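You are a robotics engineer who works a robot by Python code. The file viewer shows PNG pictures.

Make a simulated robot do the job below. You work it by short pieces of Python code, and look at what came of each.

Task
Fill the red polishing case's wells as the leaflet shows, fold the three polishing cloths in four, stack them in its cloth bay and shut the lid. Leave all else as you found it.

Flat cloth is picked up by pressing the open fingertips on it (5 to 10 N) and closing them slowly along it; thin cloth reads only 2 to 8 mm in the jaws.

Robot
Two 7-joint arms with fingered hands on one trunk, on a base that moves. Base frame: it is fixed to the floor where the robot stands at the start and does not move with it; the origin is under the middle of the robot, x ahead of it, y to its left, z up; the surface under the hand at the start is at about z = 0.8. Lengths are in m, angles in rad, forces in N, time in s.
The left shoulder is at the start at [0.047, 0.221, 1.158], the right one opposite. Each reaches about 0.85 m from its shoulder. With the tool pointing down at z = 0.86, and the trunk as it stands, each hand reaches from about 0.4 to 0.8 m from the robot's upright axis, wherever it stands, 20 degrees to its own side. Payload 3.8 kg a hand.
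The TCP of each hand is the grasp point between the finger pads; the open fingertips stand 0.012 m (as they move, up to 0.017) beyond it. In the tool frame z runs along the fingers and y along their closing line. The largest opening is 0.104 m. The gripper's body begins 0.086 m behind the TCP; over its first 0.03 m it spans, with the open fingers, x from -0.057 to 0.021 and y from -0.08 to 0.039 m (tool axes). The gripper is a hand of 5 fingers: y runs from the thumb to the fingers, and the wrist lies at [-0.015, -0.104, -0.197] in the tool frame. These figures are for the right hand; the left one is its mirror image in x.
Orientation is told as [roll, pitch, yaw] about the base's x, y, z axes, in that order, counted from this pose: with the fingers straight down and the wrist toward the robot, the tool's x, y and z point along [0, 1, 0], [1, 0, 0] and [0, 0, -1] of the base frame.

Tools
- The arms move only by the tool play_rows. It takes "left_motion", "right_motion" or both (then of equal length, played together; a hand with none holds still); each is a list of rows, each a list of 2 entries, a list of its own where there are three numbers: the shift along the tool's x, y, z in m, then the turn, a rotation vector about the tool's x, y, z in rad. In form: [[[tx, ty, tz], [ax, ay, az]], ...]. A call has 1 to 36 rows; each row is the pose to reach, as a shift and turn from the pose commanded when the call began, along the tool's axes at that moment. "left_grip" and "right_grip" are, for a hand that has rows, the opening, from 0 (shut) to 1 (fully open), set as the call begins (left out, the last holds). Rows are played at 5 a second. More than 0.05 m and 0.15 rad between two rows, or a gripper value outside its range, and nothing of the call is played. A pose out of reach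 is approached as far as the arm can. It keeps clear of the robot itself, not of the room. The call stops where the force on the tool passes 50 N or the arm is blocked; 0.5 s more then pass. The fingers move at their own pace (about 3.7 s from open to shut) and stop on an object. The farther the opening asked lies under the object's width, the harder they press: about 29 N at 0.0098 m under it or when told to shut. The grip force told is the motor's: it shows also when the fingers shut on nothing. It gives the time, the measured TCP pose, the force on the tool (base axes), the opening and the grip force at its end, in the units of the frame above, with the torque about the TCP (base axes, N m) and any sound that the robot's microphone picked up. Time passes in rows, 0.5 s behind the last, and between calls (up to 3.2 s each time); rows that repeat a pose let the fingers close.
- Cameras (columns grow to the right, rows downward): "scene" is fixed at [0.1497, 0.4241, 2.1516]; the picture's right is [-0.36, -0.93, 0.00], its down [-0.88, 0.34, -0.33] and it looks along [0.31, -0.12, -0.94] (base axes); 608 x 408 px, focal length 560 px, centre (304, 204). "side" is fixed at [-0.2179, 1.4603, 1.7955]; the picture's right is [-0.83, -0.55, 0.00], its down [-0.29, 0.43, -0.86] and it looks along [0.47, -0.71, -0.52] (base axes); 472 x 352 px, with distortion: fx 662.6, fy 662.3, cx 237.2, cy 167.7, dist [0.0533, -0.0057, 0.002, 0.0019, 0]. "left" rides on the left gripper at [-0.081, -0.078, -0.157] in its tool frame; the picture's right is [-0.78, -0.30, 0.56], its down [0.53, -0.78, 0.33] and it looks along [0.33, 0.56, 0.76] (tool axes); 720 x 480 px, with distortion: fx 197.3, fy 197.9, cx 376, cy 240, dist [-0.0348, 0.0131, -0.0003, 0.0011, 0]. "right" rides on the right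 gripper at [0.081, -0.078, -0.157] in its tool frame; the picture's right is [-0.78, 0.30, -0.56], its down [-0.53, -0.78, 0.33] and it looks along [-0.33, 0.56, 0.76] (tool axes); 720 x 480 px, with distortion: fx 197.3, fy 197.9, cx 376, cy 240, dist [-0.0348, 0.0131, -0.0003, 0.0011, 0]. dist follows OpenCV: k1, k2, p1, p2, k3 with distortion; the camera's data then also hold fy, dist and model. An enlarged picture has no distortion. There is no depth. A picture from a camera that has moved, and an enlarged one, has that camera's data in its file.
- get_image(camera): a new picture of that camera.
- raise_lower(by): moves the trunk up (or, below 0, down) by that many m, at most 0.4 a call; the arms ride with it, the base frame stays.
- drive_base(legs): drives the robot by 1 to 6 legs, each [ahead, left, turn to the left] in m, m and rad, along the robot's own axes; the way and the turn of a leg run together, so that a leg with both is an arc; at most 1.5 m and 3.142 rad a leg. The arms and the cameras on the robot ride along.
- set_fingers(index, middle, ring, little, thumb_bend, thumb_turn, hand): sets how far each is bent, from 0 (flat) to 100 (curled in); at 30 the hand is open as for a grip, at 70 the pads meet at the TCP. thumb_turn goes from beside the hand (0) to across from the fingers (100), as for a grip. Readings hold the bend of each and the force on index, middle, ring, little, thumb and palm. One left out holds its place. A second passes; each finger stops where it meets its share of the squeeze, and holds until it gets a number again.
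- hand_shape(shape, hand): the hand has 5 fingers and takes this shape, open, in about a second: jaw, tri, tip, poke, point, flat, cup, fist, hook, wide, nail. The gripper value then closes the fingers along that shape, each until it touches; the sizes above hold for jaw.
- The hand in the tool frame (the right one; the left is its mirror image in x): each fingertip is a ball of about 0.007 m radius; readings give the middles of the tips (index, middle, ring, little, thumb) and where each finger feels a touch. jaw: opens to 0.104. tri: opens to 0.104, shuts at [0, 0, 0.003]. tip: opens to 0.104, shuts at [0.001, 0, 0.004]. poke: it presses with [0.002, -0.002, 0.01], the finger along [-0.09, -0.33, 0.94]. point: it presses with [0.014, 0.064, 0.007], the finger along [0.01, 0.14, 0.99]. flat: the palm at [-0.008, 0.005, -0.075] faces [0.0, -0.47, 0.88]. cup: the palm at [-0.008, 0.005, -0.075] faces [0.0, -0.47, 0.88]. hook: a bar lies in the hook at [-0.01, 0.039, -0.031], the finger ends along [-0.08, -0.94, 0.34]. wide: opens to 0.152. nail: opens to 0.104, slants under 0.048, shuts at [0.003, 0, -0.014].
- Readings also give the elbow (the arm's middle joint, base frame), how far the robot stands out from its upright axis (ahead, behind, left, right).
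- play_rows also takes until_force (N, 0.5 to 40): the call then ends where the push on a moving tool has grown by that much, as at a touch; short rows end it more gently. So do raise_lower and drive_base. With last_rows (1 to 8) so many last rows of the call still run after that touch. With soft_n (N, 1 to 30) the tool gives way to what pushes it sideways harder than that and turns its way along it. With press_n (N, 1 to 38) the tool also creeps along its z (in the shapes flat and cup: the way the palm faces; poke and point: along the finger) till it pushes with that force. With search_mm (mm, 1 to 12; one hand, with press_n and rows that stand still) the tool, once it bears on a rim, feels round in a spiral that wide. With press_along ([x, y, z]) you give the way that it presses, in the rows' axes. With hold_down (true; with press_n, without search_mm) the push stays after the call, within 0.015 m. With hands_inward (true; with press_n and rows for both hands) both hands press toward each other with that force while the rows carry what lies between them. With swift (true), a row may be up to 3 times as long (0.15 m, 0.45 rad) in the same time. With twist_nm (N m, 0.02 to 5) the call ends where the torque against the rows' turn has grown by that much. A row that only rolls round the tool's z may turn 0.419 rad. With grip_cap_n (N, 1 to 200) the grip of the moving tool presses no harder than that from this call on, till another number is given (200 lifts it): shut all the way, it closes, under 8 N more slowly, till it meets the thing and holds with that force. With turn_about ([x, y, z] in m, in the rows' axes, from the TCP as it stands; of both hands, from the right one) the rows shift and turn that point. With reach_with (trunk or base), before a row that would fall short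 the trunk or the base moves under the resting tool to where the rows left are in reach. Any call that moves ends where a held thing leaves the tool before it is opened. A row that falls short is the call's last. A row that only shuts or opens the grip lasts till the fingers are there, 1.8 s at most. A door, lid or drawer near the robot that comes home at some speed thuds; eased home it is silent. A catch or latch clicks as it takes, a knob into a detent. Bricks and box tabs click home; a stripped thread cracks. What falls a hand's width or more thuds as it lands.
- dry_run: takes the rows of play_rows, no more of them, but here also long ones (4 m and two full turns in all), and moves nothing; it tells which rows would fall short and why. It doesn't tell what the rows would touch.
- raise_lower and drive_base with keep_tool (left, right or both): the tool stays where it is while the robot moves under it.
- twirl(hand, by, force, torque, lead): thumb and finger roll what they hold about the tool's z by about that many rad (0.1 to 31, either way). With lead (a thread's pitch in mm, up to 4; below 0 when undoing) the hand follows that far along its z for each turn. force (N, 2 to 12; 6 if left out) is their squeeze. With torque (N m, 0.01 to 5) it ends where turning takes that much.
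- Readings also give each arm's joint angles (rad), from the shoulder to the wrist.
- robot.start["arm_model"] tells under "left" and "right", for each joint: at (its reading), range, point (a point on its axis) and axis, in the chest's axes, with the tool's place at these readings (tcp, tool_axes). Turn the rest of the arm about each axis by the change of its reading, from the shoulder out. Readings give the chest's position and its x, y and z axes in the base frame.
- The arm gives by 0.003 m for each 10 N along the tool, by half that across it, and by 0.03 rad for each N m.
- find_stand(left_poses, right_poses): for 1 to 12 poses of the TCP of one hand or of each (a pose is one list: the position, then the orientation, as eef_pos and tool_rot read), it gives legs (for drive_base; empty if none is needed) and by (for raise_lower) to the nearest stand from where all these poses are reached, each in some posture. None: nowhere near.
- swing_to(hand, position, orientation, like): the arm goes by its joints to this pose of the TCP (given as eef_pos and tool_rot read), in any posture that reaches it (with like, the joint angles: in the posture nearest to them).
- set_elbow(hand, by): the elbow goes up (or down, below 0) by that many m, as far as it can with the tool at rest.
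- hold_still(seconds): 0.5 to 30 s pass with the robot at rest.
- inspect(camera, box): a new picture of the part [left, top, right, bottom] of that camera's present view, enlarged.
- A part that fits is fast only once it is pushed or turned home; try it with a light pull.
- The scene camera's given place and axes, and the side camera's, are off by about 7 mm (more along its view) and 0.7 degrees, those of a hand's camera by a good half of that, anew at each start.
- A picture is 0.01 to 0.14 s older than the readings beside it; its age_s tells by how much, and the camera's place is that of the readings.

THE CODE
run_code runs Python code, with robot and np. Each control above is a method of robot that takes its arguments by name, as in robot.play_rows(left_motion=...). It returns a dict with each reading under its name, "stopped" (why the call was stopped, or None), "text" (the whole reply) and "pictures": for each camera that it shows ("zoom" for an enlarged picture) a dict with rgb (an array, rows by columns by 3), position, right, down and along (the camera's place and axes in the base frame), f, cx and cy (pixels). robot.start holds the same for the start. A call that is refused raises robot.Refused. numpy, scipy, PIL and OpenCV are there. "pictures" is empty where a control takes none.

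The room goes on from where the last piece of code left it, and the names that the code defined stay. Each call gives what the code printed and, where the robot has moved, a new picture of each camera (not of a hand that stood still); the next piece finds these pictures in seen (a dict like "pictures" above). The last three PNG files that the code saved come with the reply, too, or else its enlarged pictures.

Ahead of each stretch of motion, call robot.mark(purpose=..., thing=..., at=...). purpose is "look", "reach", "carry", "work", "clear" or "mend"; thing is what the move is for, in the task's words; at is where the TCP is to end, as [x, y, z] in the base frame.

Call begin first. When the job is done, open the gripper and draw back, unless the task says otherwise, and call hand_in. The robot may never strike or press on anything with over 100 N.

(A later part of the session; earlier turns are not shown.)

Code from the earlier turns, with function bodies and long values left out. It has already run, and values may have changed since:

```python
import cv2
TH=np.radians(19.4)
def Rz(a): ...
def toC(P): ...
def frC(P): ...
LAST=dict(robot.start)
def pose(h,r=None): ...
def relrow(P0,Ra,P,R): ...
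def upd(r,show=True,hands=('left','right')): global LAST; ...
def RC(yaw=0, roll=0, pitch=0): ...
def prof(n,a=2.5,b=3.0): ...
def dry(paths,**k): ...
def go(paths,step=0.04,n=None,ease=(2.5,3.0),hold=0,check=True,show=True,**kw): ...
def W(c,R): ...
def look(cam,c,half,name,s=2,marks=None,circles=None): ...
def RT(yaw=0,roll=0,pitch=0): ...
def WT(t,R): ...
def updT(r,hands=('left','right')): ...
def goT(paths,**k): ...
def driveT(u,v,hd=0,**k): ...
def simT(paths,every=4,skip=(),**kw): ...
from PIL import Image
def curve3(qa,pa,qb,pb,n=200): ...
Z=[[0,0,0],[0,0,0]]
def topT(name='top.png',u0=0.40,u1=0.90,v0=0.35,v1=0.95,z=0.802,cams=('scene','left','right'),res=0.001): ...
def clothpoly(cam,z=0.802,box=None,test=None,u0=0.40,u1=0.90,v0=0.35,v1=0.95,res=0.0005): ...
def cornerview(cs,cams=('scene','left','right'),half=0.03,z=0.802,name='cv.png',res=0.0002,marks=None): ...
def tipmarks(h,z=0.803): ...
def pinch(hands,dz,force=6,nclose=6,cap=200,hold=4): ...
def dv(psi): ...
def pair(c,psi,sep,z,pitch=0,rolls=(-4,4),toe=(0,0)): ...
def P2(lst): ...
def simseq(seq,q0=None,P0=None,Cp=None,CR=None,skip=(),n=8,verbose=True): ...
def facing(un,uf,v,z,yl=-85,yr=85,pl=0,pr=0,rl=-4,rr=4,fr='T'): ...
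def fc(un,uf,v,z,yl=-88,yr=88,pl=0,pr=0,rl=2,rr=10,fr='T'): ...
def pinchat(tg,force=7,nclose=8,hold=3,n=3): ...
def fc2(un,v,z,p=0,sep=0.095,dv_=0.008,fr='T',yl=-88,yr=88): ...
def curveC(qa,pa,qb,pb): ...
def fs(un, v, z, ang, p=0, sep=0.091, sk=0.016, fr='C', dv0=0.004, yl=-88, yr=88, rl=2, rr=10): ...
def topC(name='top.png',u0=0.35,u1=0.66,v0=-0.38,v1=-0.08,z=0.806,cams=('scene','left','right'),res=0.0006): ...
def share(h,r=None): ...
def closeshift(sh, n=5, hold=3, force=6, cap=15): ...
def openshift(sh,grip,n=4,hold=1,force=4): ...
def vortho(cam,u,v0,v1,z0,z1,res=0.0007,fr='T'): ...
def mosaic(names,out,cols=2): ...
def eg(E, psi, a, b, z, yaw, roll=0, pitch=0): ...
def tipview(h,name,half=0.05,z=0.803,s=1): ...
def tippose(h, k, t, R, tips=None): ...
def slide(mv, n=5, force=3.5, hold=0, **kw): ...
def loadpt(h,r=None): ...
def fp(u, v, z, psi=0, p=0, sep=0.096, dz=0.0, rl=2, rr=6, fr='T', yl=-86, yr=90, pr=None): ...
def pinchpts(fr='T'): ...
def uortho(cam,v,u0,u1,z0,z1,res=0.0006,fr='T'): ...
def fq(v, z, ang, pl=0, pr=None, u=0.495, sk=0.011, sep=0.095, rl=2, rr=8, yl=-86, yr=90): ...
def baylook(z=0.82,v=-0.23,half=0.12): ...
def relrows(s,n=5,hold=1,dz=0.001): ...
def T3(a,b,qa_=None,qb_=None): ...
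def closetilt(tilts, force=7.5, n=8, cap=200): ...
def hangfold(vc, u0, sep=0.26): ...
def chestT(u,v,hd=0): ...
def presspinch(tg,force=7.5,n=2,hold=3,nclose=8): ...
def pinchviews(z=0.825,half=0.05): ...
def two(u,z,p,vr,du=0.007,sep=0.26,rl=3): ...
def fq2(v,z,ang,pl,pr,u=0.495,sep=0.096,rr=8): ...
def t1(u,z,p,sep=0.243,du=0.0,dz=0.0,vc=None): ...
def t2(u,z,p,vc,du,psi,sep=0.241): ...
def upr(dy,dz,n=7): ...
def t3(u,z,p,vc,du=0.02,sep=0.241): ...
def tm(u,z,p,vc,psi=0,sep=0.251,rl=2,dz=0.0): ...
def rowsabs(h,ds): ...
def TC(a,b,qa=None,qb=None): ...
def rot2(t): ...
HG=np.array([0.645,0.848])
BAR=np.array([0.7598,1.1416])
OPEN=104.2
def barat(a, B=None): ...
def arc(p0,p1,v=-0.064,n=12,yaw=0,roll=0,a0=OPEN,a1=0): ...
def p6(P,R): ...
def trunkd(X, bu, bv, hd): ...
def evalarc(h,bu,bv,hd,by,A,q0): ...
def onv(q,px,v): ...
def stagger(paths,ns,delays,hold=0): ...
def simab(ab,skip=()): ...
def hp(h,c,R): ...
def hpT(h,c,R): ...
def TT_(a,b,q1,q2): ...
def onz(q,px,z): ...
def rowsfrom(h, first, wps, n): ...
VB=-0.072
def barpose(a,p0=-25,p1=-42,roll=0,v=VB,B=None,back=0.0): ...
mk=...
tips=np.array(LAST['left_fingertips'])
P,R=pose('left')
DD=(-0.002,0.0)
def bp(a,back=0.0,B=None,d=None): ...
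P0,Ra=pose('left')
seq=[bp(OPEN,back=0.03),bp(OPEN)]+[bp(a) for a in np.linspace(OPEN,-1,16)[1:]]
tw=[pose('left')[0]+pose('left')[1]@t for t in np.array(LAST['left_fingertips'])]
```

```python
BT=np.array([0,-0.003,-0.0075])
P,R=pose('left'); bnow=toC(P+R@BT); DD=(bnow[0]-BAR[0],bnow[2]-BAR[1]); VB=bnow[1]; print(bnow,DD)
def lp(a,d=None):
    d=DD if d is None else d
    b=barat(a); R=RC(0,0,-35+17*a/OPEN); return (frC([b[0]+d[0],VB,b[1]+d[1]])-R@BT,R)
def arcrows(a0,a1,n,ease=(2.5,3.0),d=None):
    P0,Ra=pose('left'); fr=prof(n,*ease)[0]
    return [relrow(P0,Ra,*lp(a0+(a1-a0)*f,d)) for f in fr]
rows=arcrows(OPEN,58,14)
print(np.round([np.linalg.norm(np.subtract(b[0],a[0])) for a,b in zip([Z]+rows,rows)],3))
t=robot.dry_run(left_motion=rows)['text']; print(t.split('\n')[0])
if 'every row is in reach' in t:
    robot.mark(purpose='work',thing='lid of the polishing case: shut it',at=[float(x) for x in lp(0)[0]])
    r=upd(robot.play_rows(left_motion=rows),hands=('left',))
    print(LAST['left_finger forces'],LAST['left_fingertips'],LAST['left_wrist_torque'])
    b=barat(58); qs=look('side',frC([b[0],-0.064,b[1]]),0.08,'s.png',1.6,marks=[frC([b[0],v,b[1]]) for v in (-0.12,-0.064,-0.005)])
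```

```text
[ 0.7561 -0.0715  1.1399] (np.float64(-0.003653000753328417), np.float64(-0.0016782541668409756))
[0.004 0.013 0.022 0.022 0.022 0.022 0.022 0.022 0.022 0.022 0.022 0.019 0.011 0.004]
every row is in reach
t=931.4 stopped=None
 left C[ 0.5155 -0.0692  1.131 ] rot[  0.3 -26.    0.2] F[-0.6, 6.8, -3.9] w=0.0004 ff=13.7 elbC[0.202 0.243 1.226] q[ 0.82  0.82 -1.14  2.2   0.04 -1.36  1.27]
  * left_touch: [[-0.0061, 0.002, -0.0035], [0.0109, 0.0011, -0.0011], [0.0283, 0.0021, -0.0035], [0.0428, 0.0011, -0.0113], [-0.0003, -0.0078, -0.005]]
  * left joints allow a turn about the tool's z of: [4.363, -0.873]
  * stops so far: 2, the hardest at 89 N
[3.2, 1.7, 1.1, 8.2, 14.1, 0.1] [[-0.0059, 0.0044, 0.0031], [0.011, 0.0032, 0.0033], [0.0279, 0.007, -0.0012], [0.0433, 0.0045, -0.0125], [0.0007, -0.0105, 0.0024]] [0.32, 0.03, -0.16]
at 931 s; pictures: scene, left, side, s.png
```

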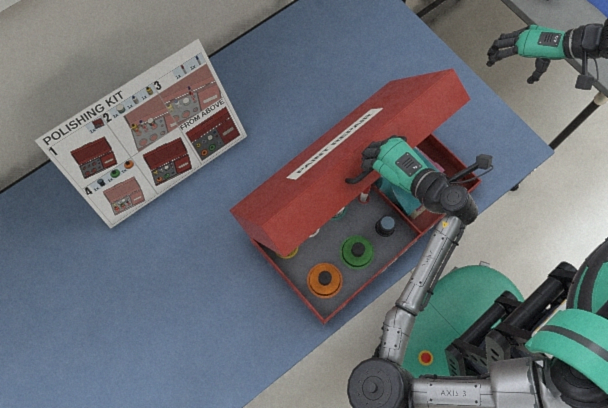

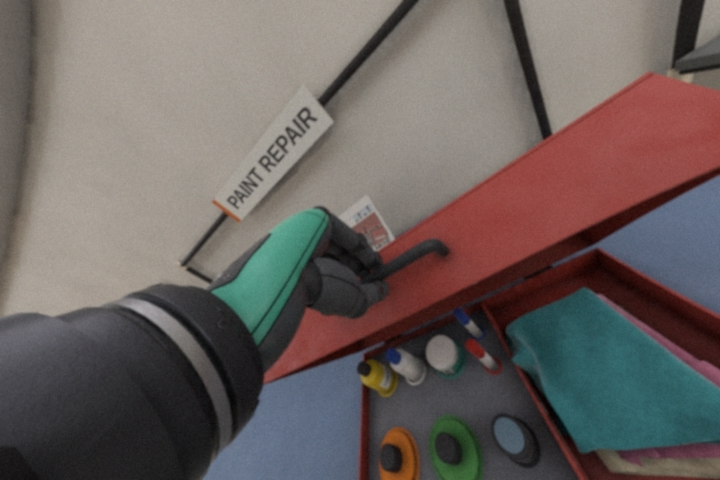

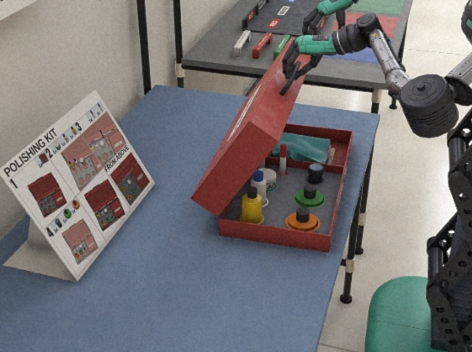

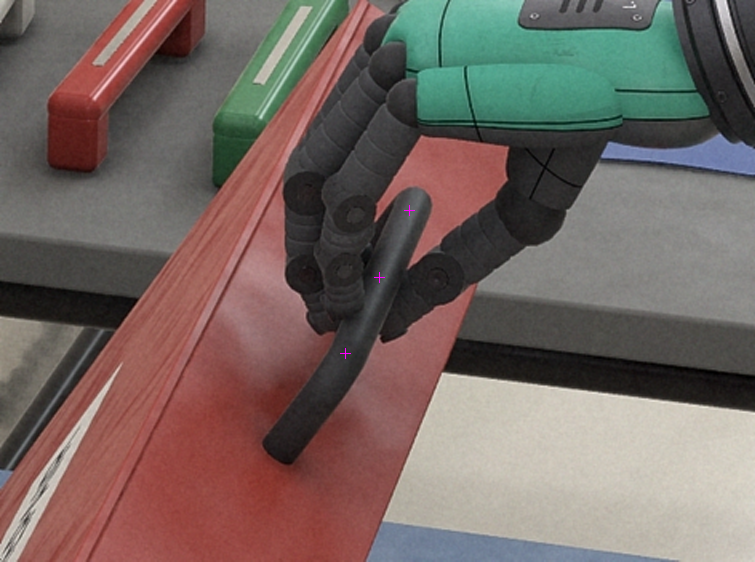

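```python
def arcrows2(a0,a1,n,dv=0.0,dr=0.0,ease=(2.5,3.0)):
    # steps along the arc from the commanded pose, with a side and a radial correction
    Pa,Ra=lp(a0); fr=prof(n,*ease)[0]; out=[]
    for f in fr:
        a=a0+(a1-a0)*f; P,R=lp(a); e=barat(a)-HG; e/=np.linalg.norm(e); k=min(1,f*3)*0.6+0.4*f
        out.append(relrow(Pa,Ra,P+frC([e[0]*dr*k,dv*k,e[1]*dr*k])-frC([0,0,0]),R))
    return out
rows=arcrows2(58,9,16,dv=0.0045,dr=-0.001,ease=(2.5,4.0))
t=robot.dry_run(left_motion=rows)['text']; print(t.split('\n')[0])
if 'every row is in reach' in t:
    r=upd(robot.play_rows(left_motion=rows),hands=('left',))
    print('F in C',np.round(Rz(-TH)@np.array(LAST['left_wrist_force']),1),LAST['left_finger forces'],LAST['left_fingertips'],LAST['left_wrist_torque'])
    b=barat(9); qs=look('side',frC([b[0]+0.02,-0.0,b[1]-0.02]),0.13,'s.png',1.6,marks=[frC([b[0],v,b[1]]) for v in (-0.12,-0.064,-0.005)])
    look('left',frC([0.36,-0.10,0.89]),0.08,'l.png',1.3)
```

```text
every row is in reach
t=935.1 stopped=None
 left C[ 0.3494 -0.0685  0.9341] rot[  0.2 -34.    0.3] F[3.5, 5.7, -2.8] w=0.0002 ff=13.6 elbC[0.105 0.246 1.162] q[ 0.34  0.84 -1.56  2.1  -0.92 -1.38  1.82]
  * left_touch: [[-0.0053, 0.0038, -0.0043], [0.0112, 0.0016, -0.0028], [0.027, 0.0032, -0.0045], [0.0422, 0.004, -0.0116], [-0.0012, -0.0055, -0.0053]]
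  * left joints allow a turn about the tool's z of: [5.585, -2.443]
  * stops so far: 2, the hardest at 89 N
F in C [ 5.2  4.2 -2.8] [3.7, 1.3, 1.7, 8.3, 13.0, 0.1] [[-0.0062, 0.0049, 0.0019], [0.011, 0.0032, 0.0033], [0.028, 0.007, -0.0002], [0.0424, 0.0077, -0.0133], [-0.0004, -0.0084, 0.0021]] [0.33, 0.08, -0.15]
at 935 s; pictures: scene, left, side, s.png, l.png
```

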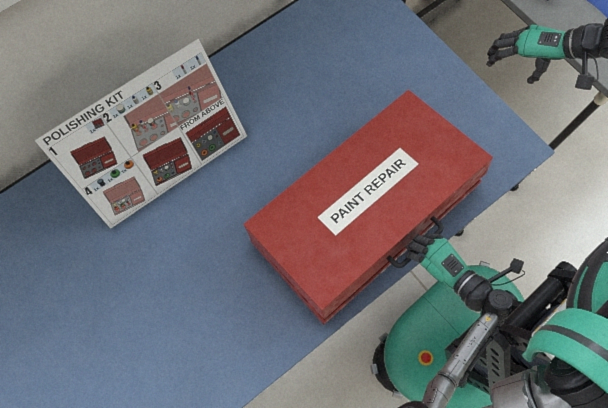

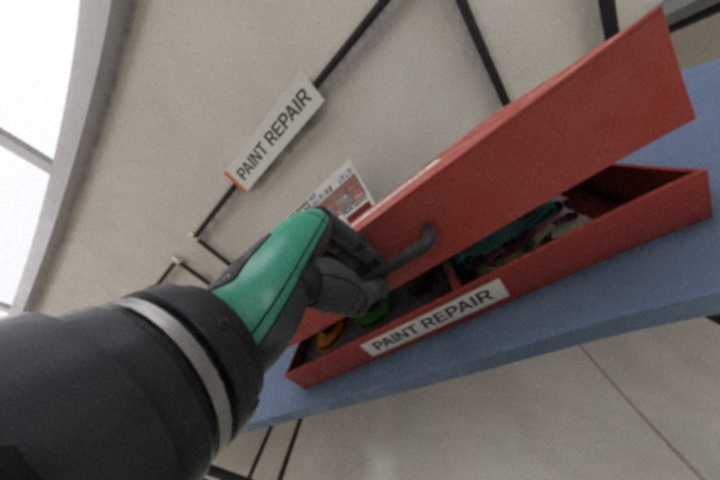

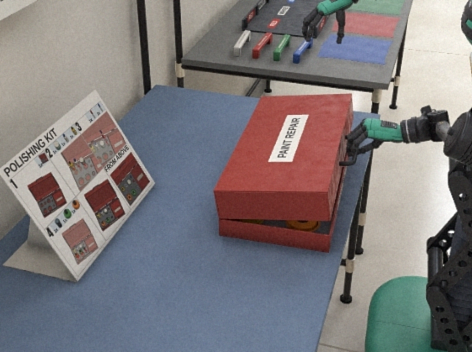

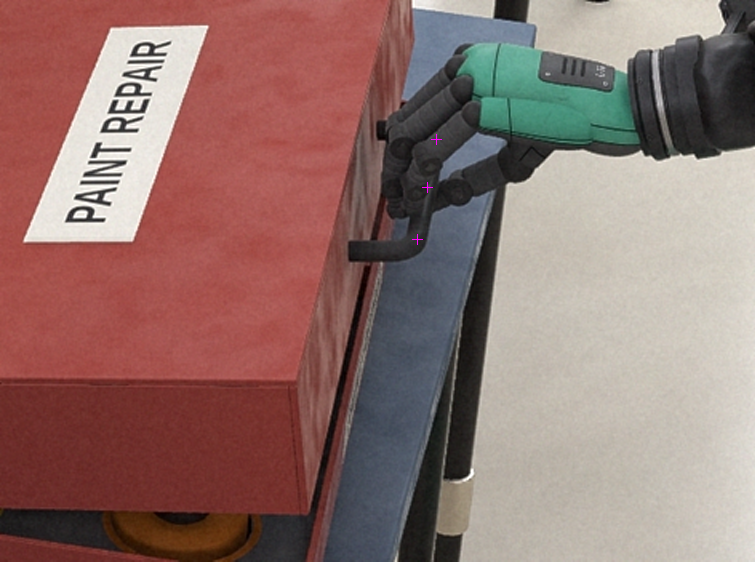

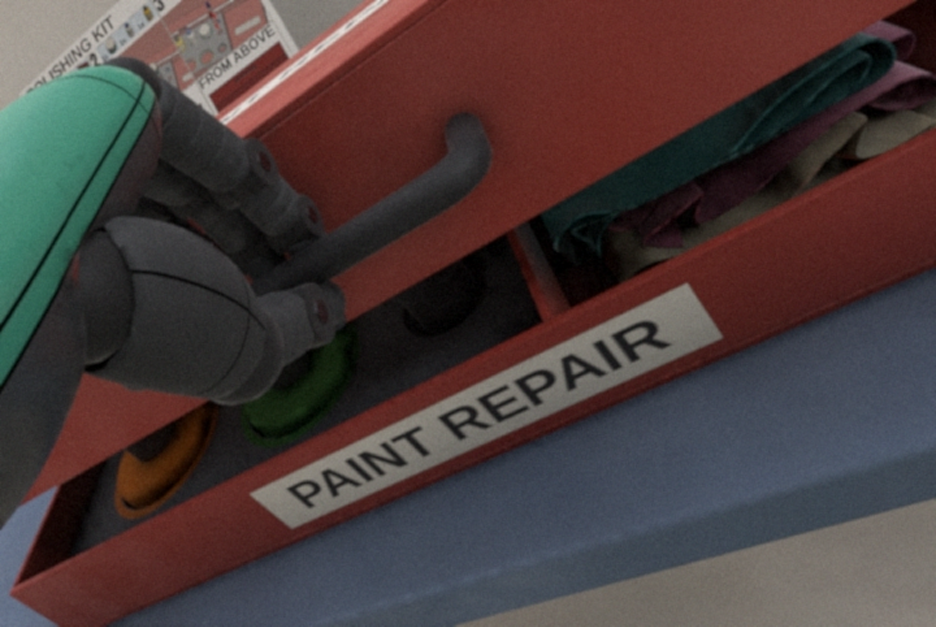

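```python
rows=arcrows2(9,-1.5,13,dv=0.002,dr=-0.0015,ease=(1.5,4.0))
t=robot.dry_run(left_motion=rows)['text']; print(t.split('\n')[0])
if 'every row is in reach' in t:
    r=upd(robot.play_rows(left_motion=rows,until_force=5),hands=('left',))
    print([l for l in r['text'].split('\n') if 'sound' in l or 'heard' in l])
    print('F in C',np.round(Rz(-TH)@np.array(LAST['left_wrist_force']),1),LAST['left_finger forces'],LAST['left_fingertips'],LAST['left_wrist_torque'])
    b=barat(0); qs=look('side',frC([0.45,0.12,0.86]),0.13,'s.png',1.6)
    look('left',frC([0.37,-0.15,0.86]),0.10,'l.png',1.3)
```

```text
every row is in reach
t=938.1 stopped=stopped in row 12 (left hand): the force on the tool changed by as much as was asked; the commanded pose now lies on the row's line, as far along as the tool got
 left C[ 0.3408 -0.0691  0.8879] rot[  0.  -35.7   0. ] F[2.6, 3.3, -2.7] w=0.0000 ff=14.8 elbC[0.102 0.231 1.147] q[ 0.3   0.78 -1.6   1.92 -1.02 -1.36  1.95]
  * left_touch: [[-0.0079, 0.0049, -0.0054], [0.0102, 0.0034, -0.0045], [0.0276, 0.0044, -0.0062], [0.0425, 0.0058, -0.0124], [-0.0012, -0.0041, -0.0057]]
  * left joints allow a turn about the tool's z of: [2.269, -2.269]
  * stops so far: 2, the hardest at 89 N
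  * stopped in row 12 (left hand): the force on the tool changed by as much as was asked; the commanded pose now lies on the row's line, as far along as the tool got
[]
F in C [ 3.5  2.2 -2.7] [5.0, 2.0, 1.5, 4.8, 11.0, 0.0] [[-0.0075, 0.0057, 0.0043], [0.0111, 0.0015, 0.0027], [0.0277, 0.0061, -0.0006], [0.042, 0.0097, -0.014], [-0.001, -0.0059, 0.0018]] [0.11, 0.05, -0.16]
at 938 s; pictures: scene, left, side, s.png, l.png
```

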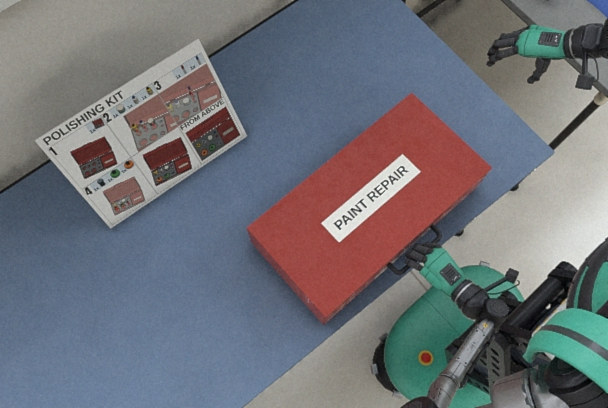

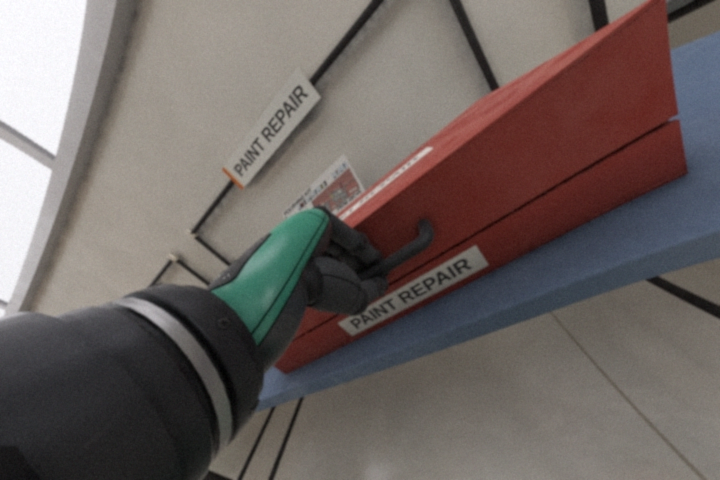

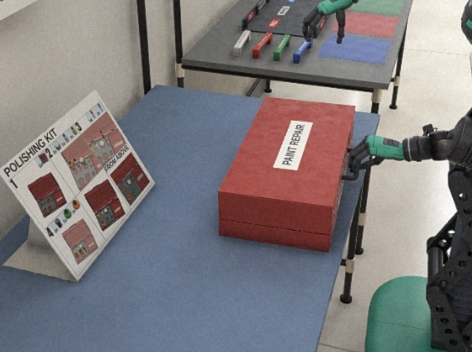

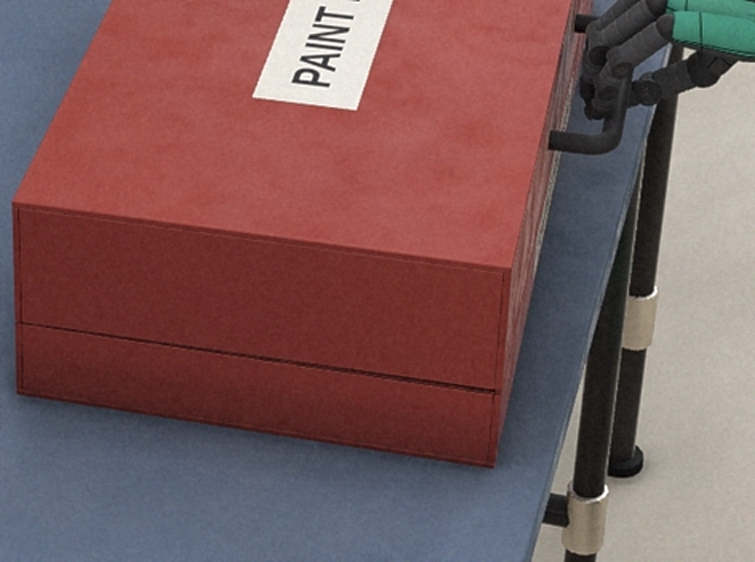

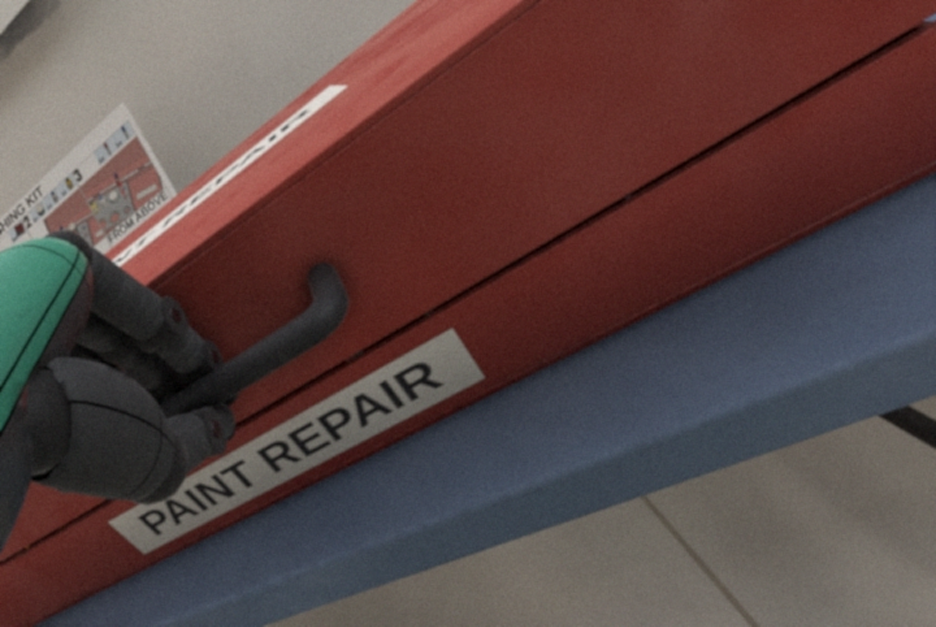

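```python
ds=[(0,-0.001),(0,-0.002),(-0.001,-0.0025),(-0.0025,-0.003),(-0.004,-0.003),(-0.004,-0.003),(-0.0045,-0.002),(-0.006,0.002),(-0.009,0.009),(-0.013,0.02),(-0.016,0.033),(-0.017,0.044),(-0.017,0.05)]
rows=rowsabs('left',[frC([a,0,b])-frC([0,0,0]) for a,b in ds])
t=robot.dry_run(left_motion=rows)['text']; print(t.split('\n')[0])
if 'every row is in reach' in t:
    robot.mark(purpose='clear',thing='lid handle',at=[float(x) for x in frC([0.44,0.33,1.06])])
    r=upd(robot.play_rows(left_motion=rows,left_grip=0.29),hands=('left',))
    print(r['text'][:300])
    print('F in C',np.round(Rz(-TH)@np.array(LAST['left_wrist_force']),1),LAST['left_finger forces'])
    qs=look('side',frC([0.45,0.10,0.87]),0.14,'s.png',1.6)
    look('left',frC([0.37,-0.17,0.86]),0.12,'l.png',1.3)
```

```text
every row is in reach
t=943.2 stopped=None
 left C[ 0.3207 -0.0694  0.9336] rot[ -0.6 -35.    0.7] F[-0.3, 0.2, 0.2] w=0.0308 ff=0.1 elbC[0.091 0.249 1.16 ] q[ 0.28  0.86 -1.58  2.12 -1.01 -1.42  1.85]
  * left joints allow a turn about the tool's z of: [5.411, -2.443]
  * stops so far: 2, the hardest at 89 N
t: 943.2
left_eef_pos: [0.3255, 0.0411, 0.9336]
left_tool_rot: [-0.01, -0.611, 0.35]
left_wrist_force: [-0.3, 0.2, 0.2]
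left_wrist_torque: [-0.03, 0.01, -0.04]
left_gripper_width: 0.0308
left_finger_force: 0.1
left_shape: jaw
left_bend: [58.0, 58.0, 58.0, 58.0, 58.0, 100.0]
left_finger forces: [0.0,
F in C [-0.2  0.3  0.2] [0.0, 0.0, 0.0, 0.1, 0.0, 0.0]
at 943 s; pictures: scene, left, side, s.png, l.png
```

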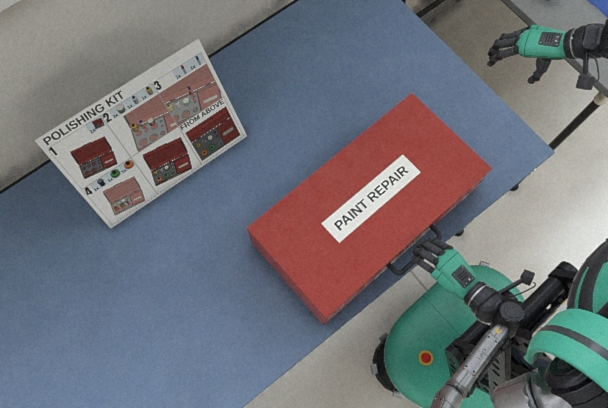

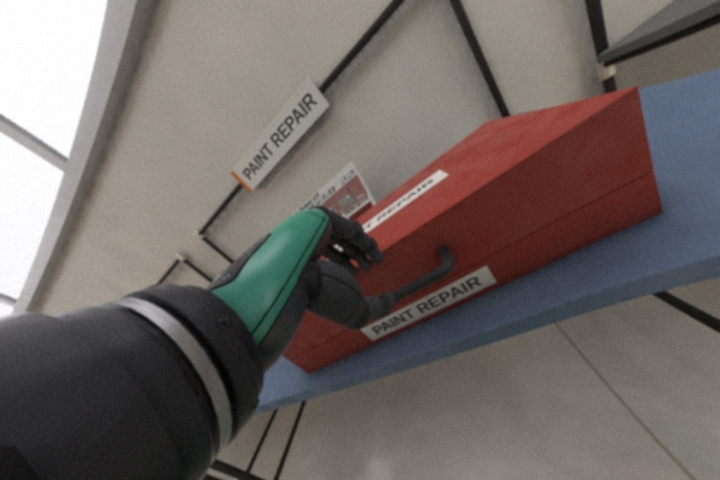

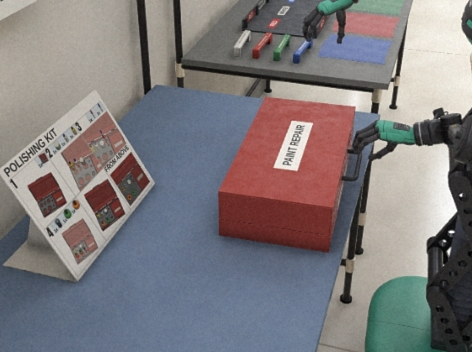

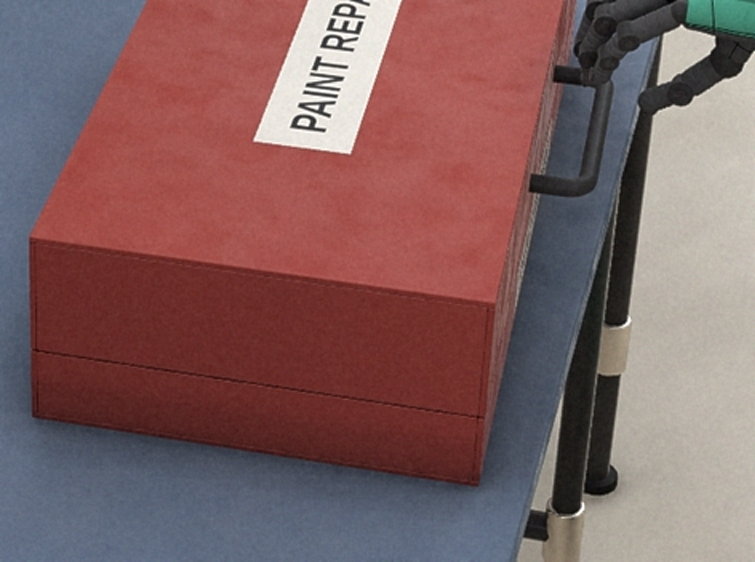

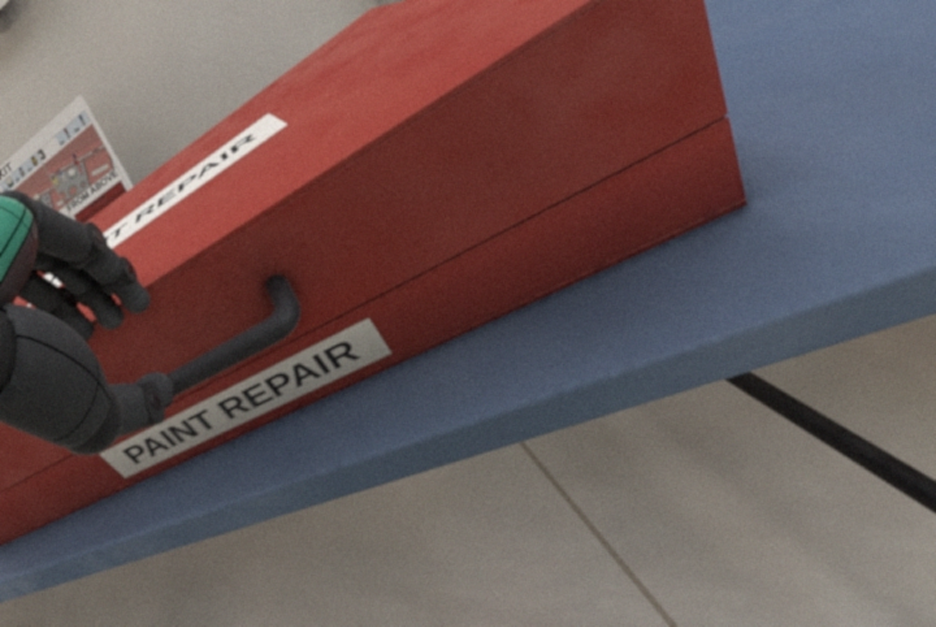

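```python
pl=[W([0.335,-0.03,0.985],RC(0,0,-30)),W([0.39,0.14,1.02],RC(-5,0,-22)),W([0.44,0.30,1.04],RC(-10,0,-15))]
print(dry({'left':pl},step=0.04)); simT({'left':pl},step=0.04)
if 'every row is in reach' in dry({'left':pl},step=0.04):
    robot.mark(purpose='clear',thing='polishing case',at=[float(x) for x in pl[-1][0]])
    r=go({'left':pl},step=0.04,left_grip=0.8)
    a=robot.start['pictures']['scene']['rgb']; b=robot.get_image(camera='scene')['pictures']['scene']['rgb']
    c=robot.start['pictures']['side']['rgb']; d=robot.get_image(camera='side')['pictures']['side']['rgb']
    Image.fromarray(np.concatenate([a,b],1)).save('cmp1.png'); Image.fromarray(cv2.resize(np.concatenate([c,d],1),None,fx=1.4,fy=1.4)).save('cmp2.png')
```

```text
every row is in reach (14 rows)
sim rows 14 err 0.000 room (0.154, 'left', 0, 'case', 'hand') hands (0.322, 1, 'cam', 'cam') {'left': array([ 0.56,  1.77, -1.18,  1.84, -0.46,  0.06,  2.01])}
t=946.5 stopped=None
 left C[0.4401 0.2999 1.0403] rot[ -0.1 -15.2  -9.9] F[0.0, 0.4, 0.3] w=0.0838 ff=0.1 elbC[0.026 0.34  1.397] q[ 0.59  1.77 -1.21  1.84 -0.5   0.06  2.04]
  * left joints allow a turn about the tool's z of: [6.109, -2.967]
  * stops so far: 2, the hardest at 89 N
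at 946 s; pictures: scene, left, side, cmp1.png, cmp2.png
```

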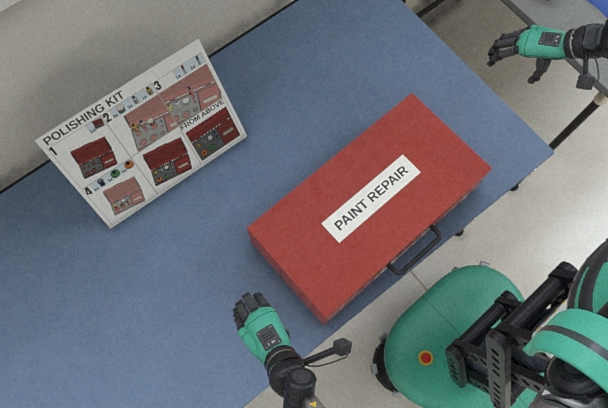

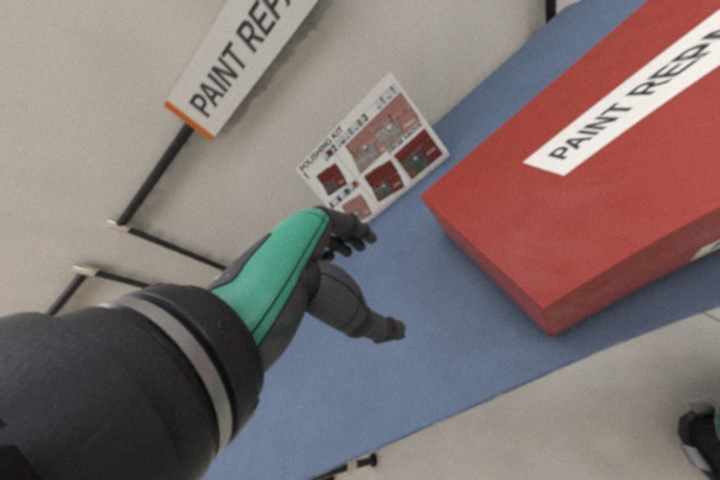

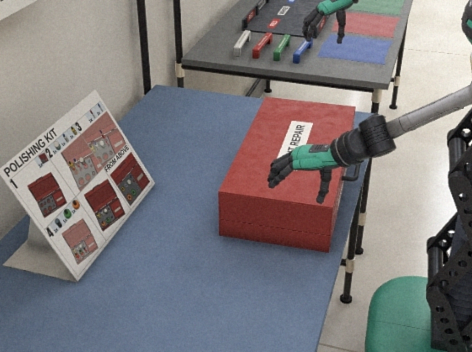

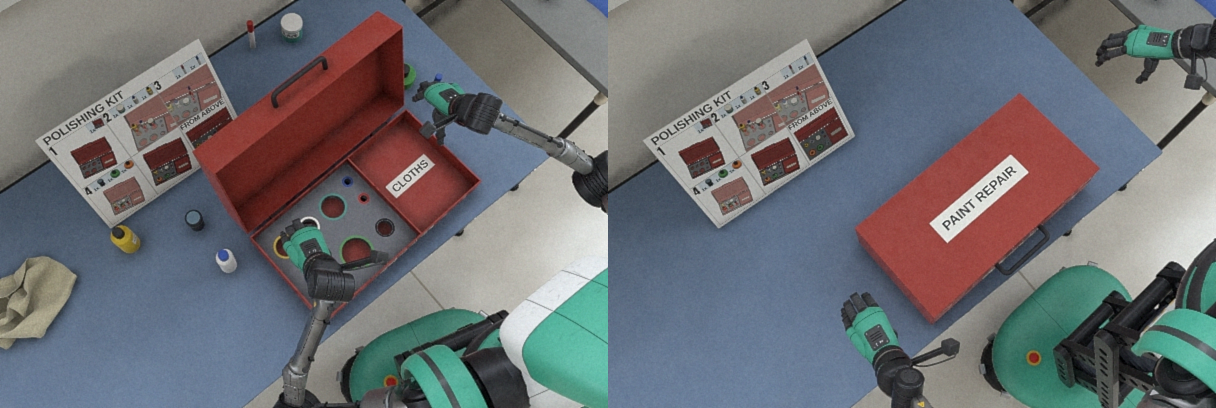

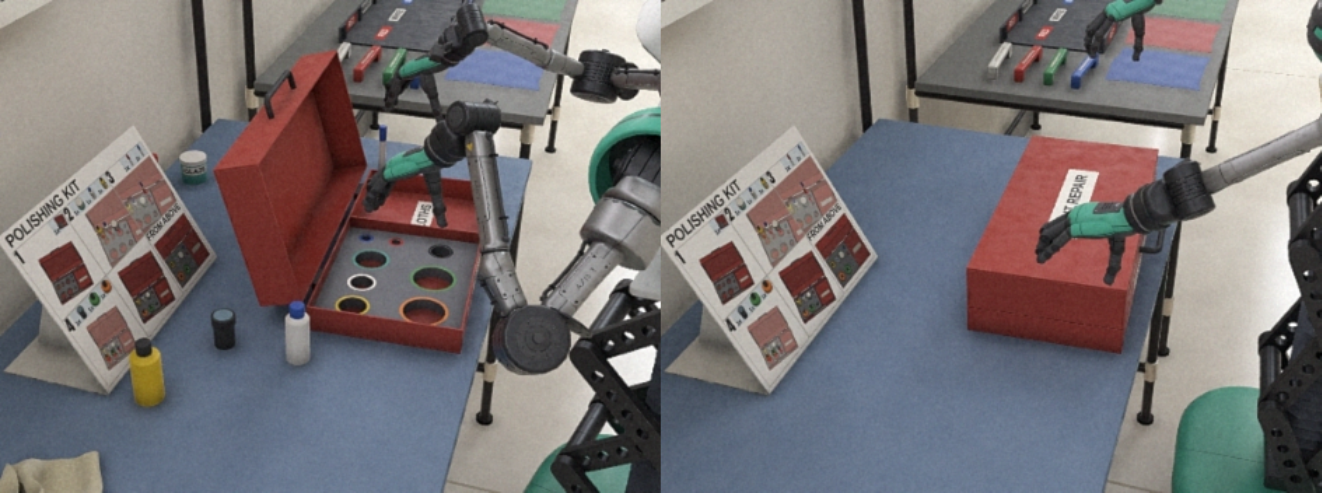

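Request:
hand_in()

```text
Handed in.
```

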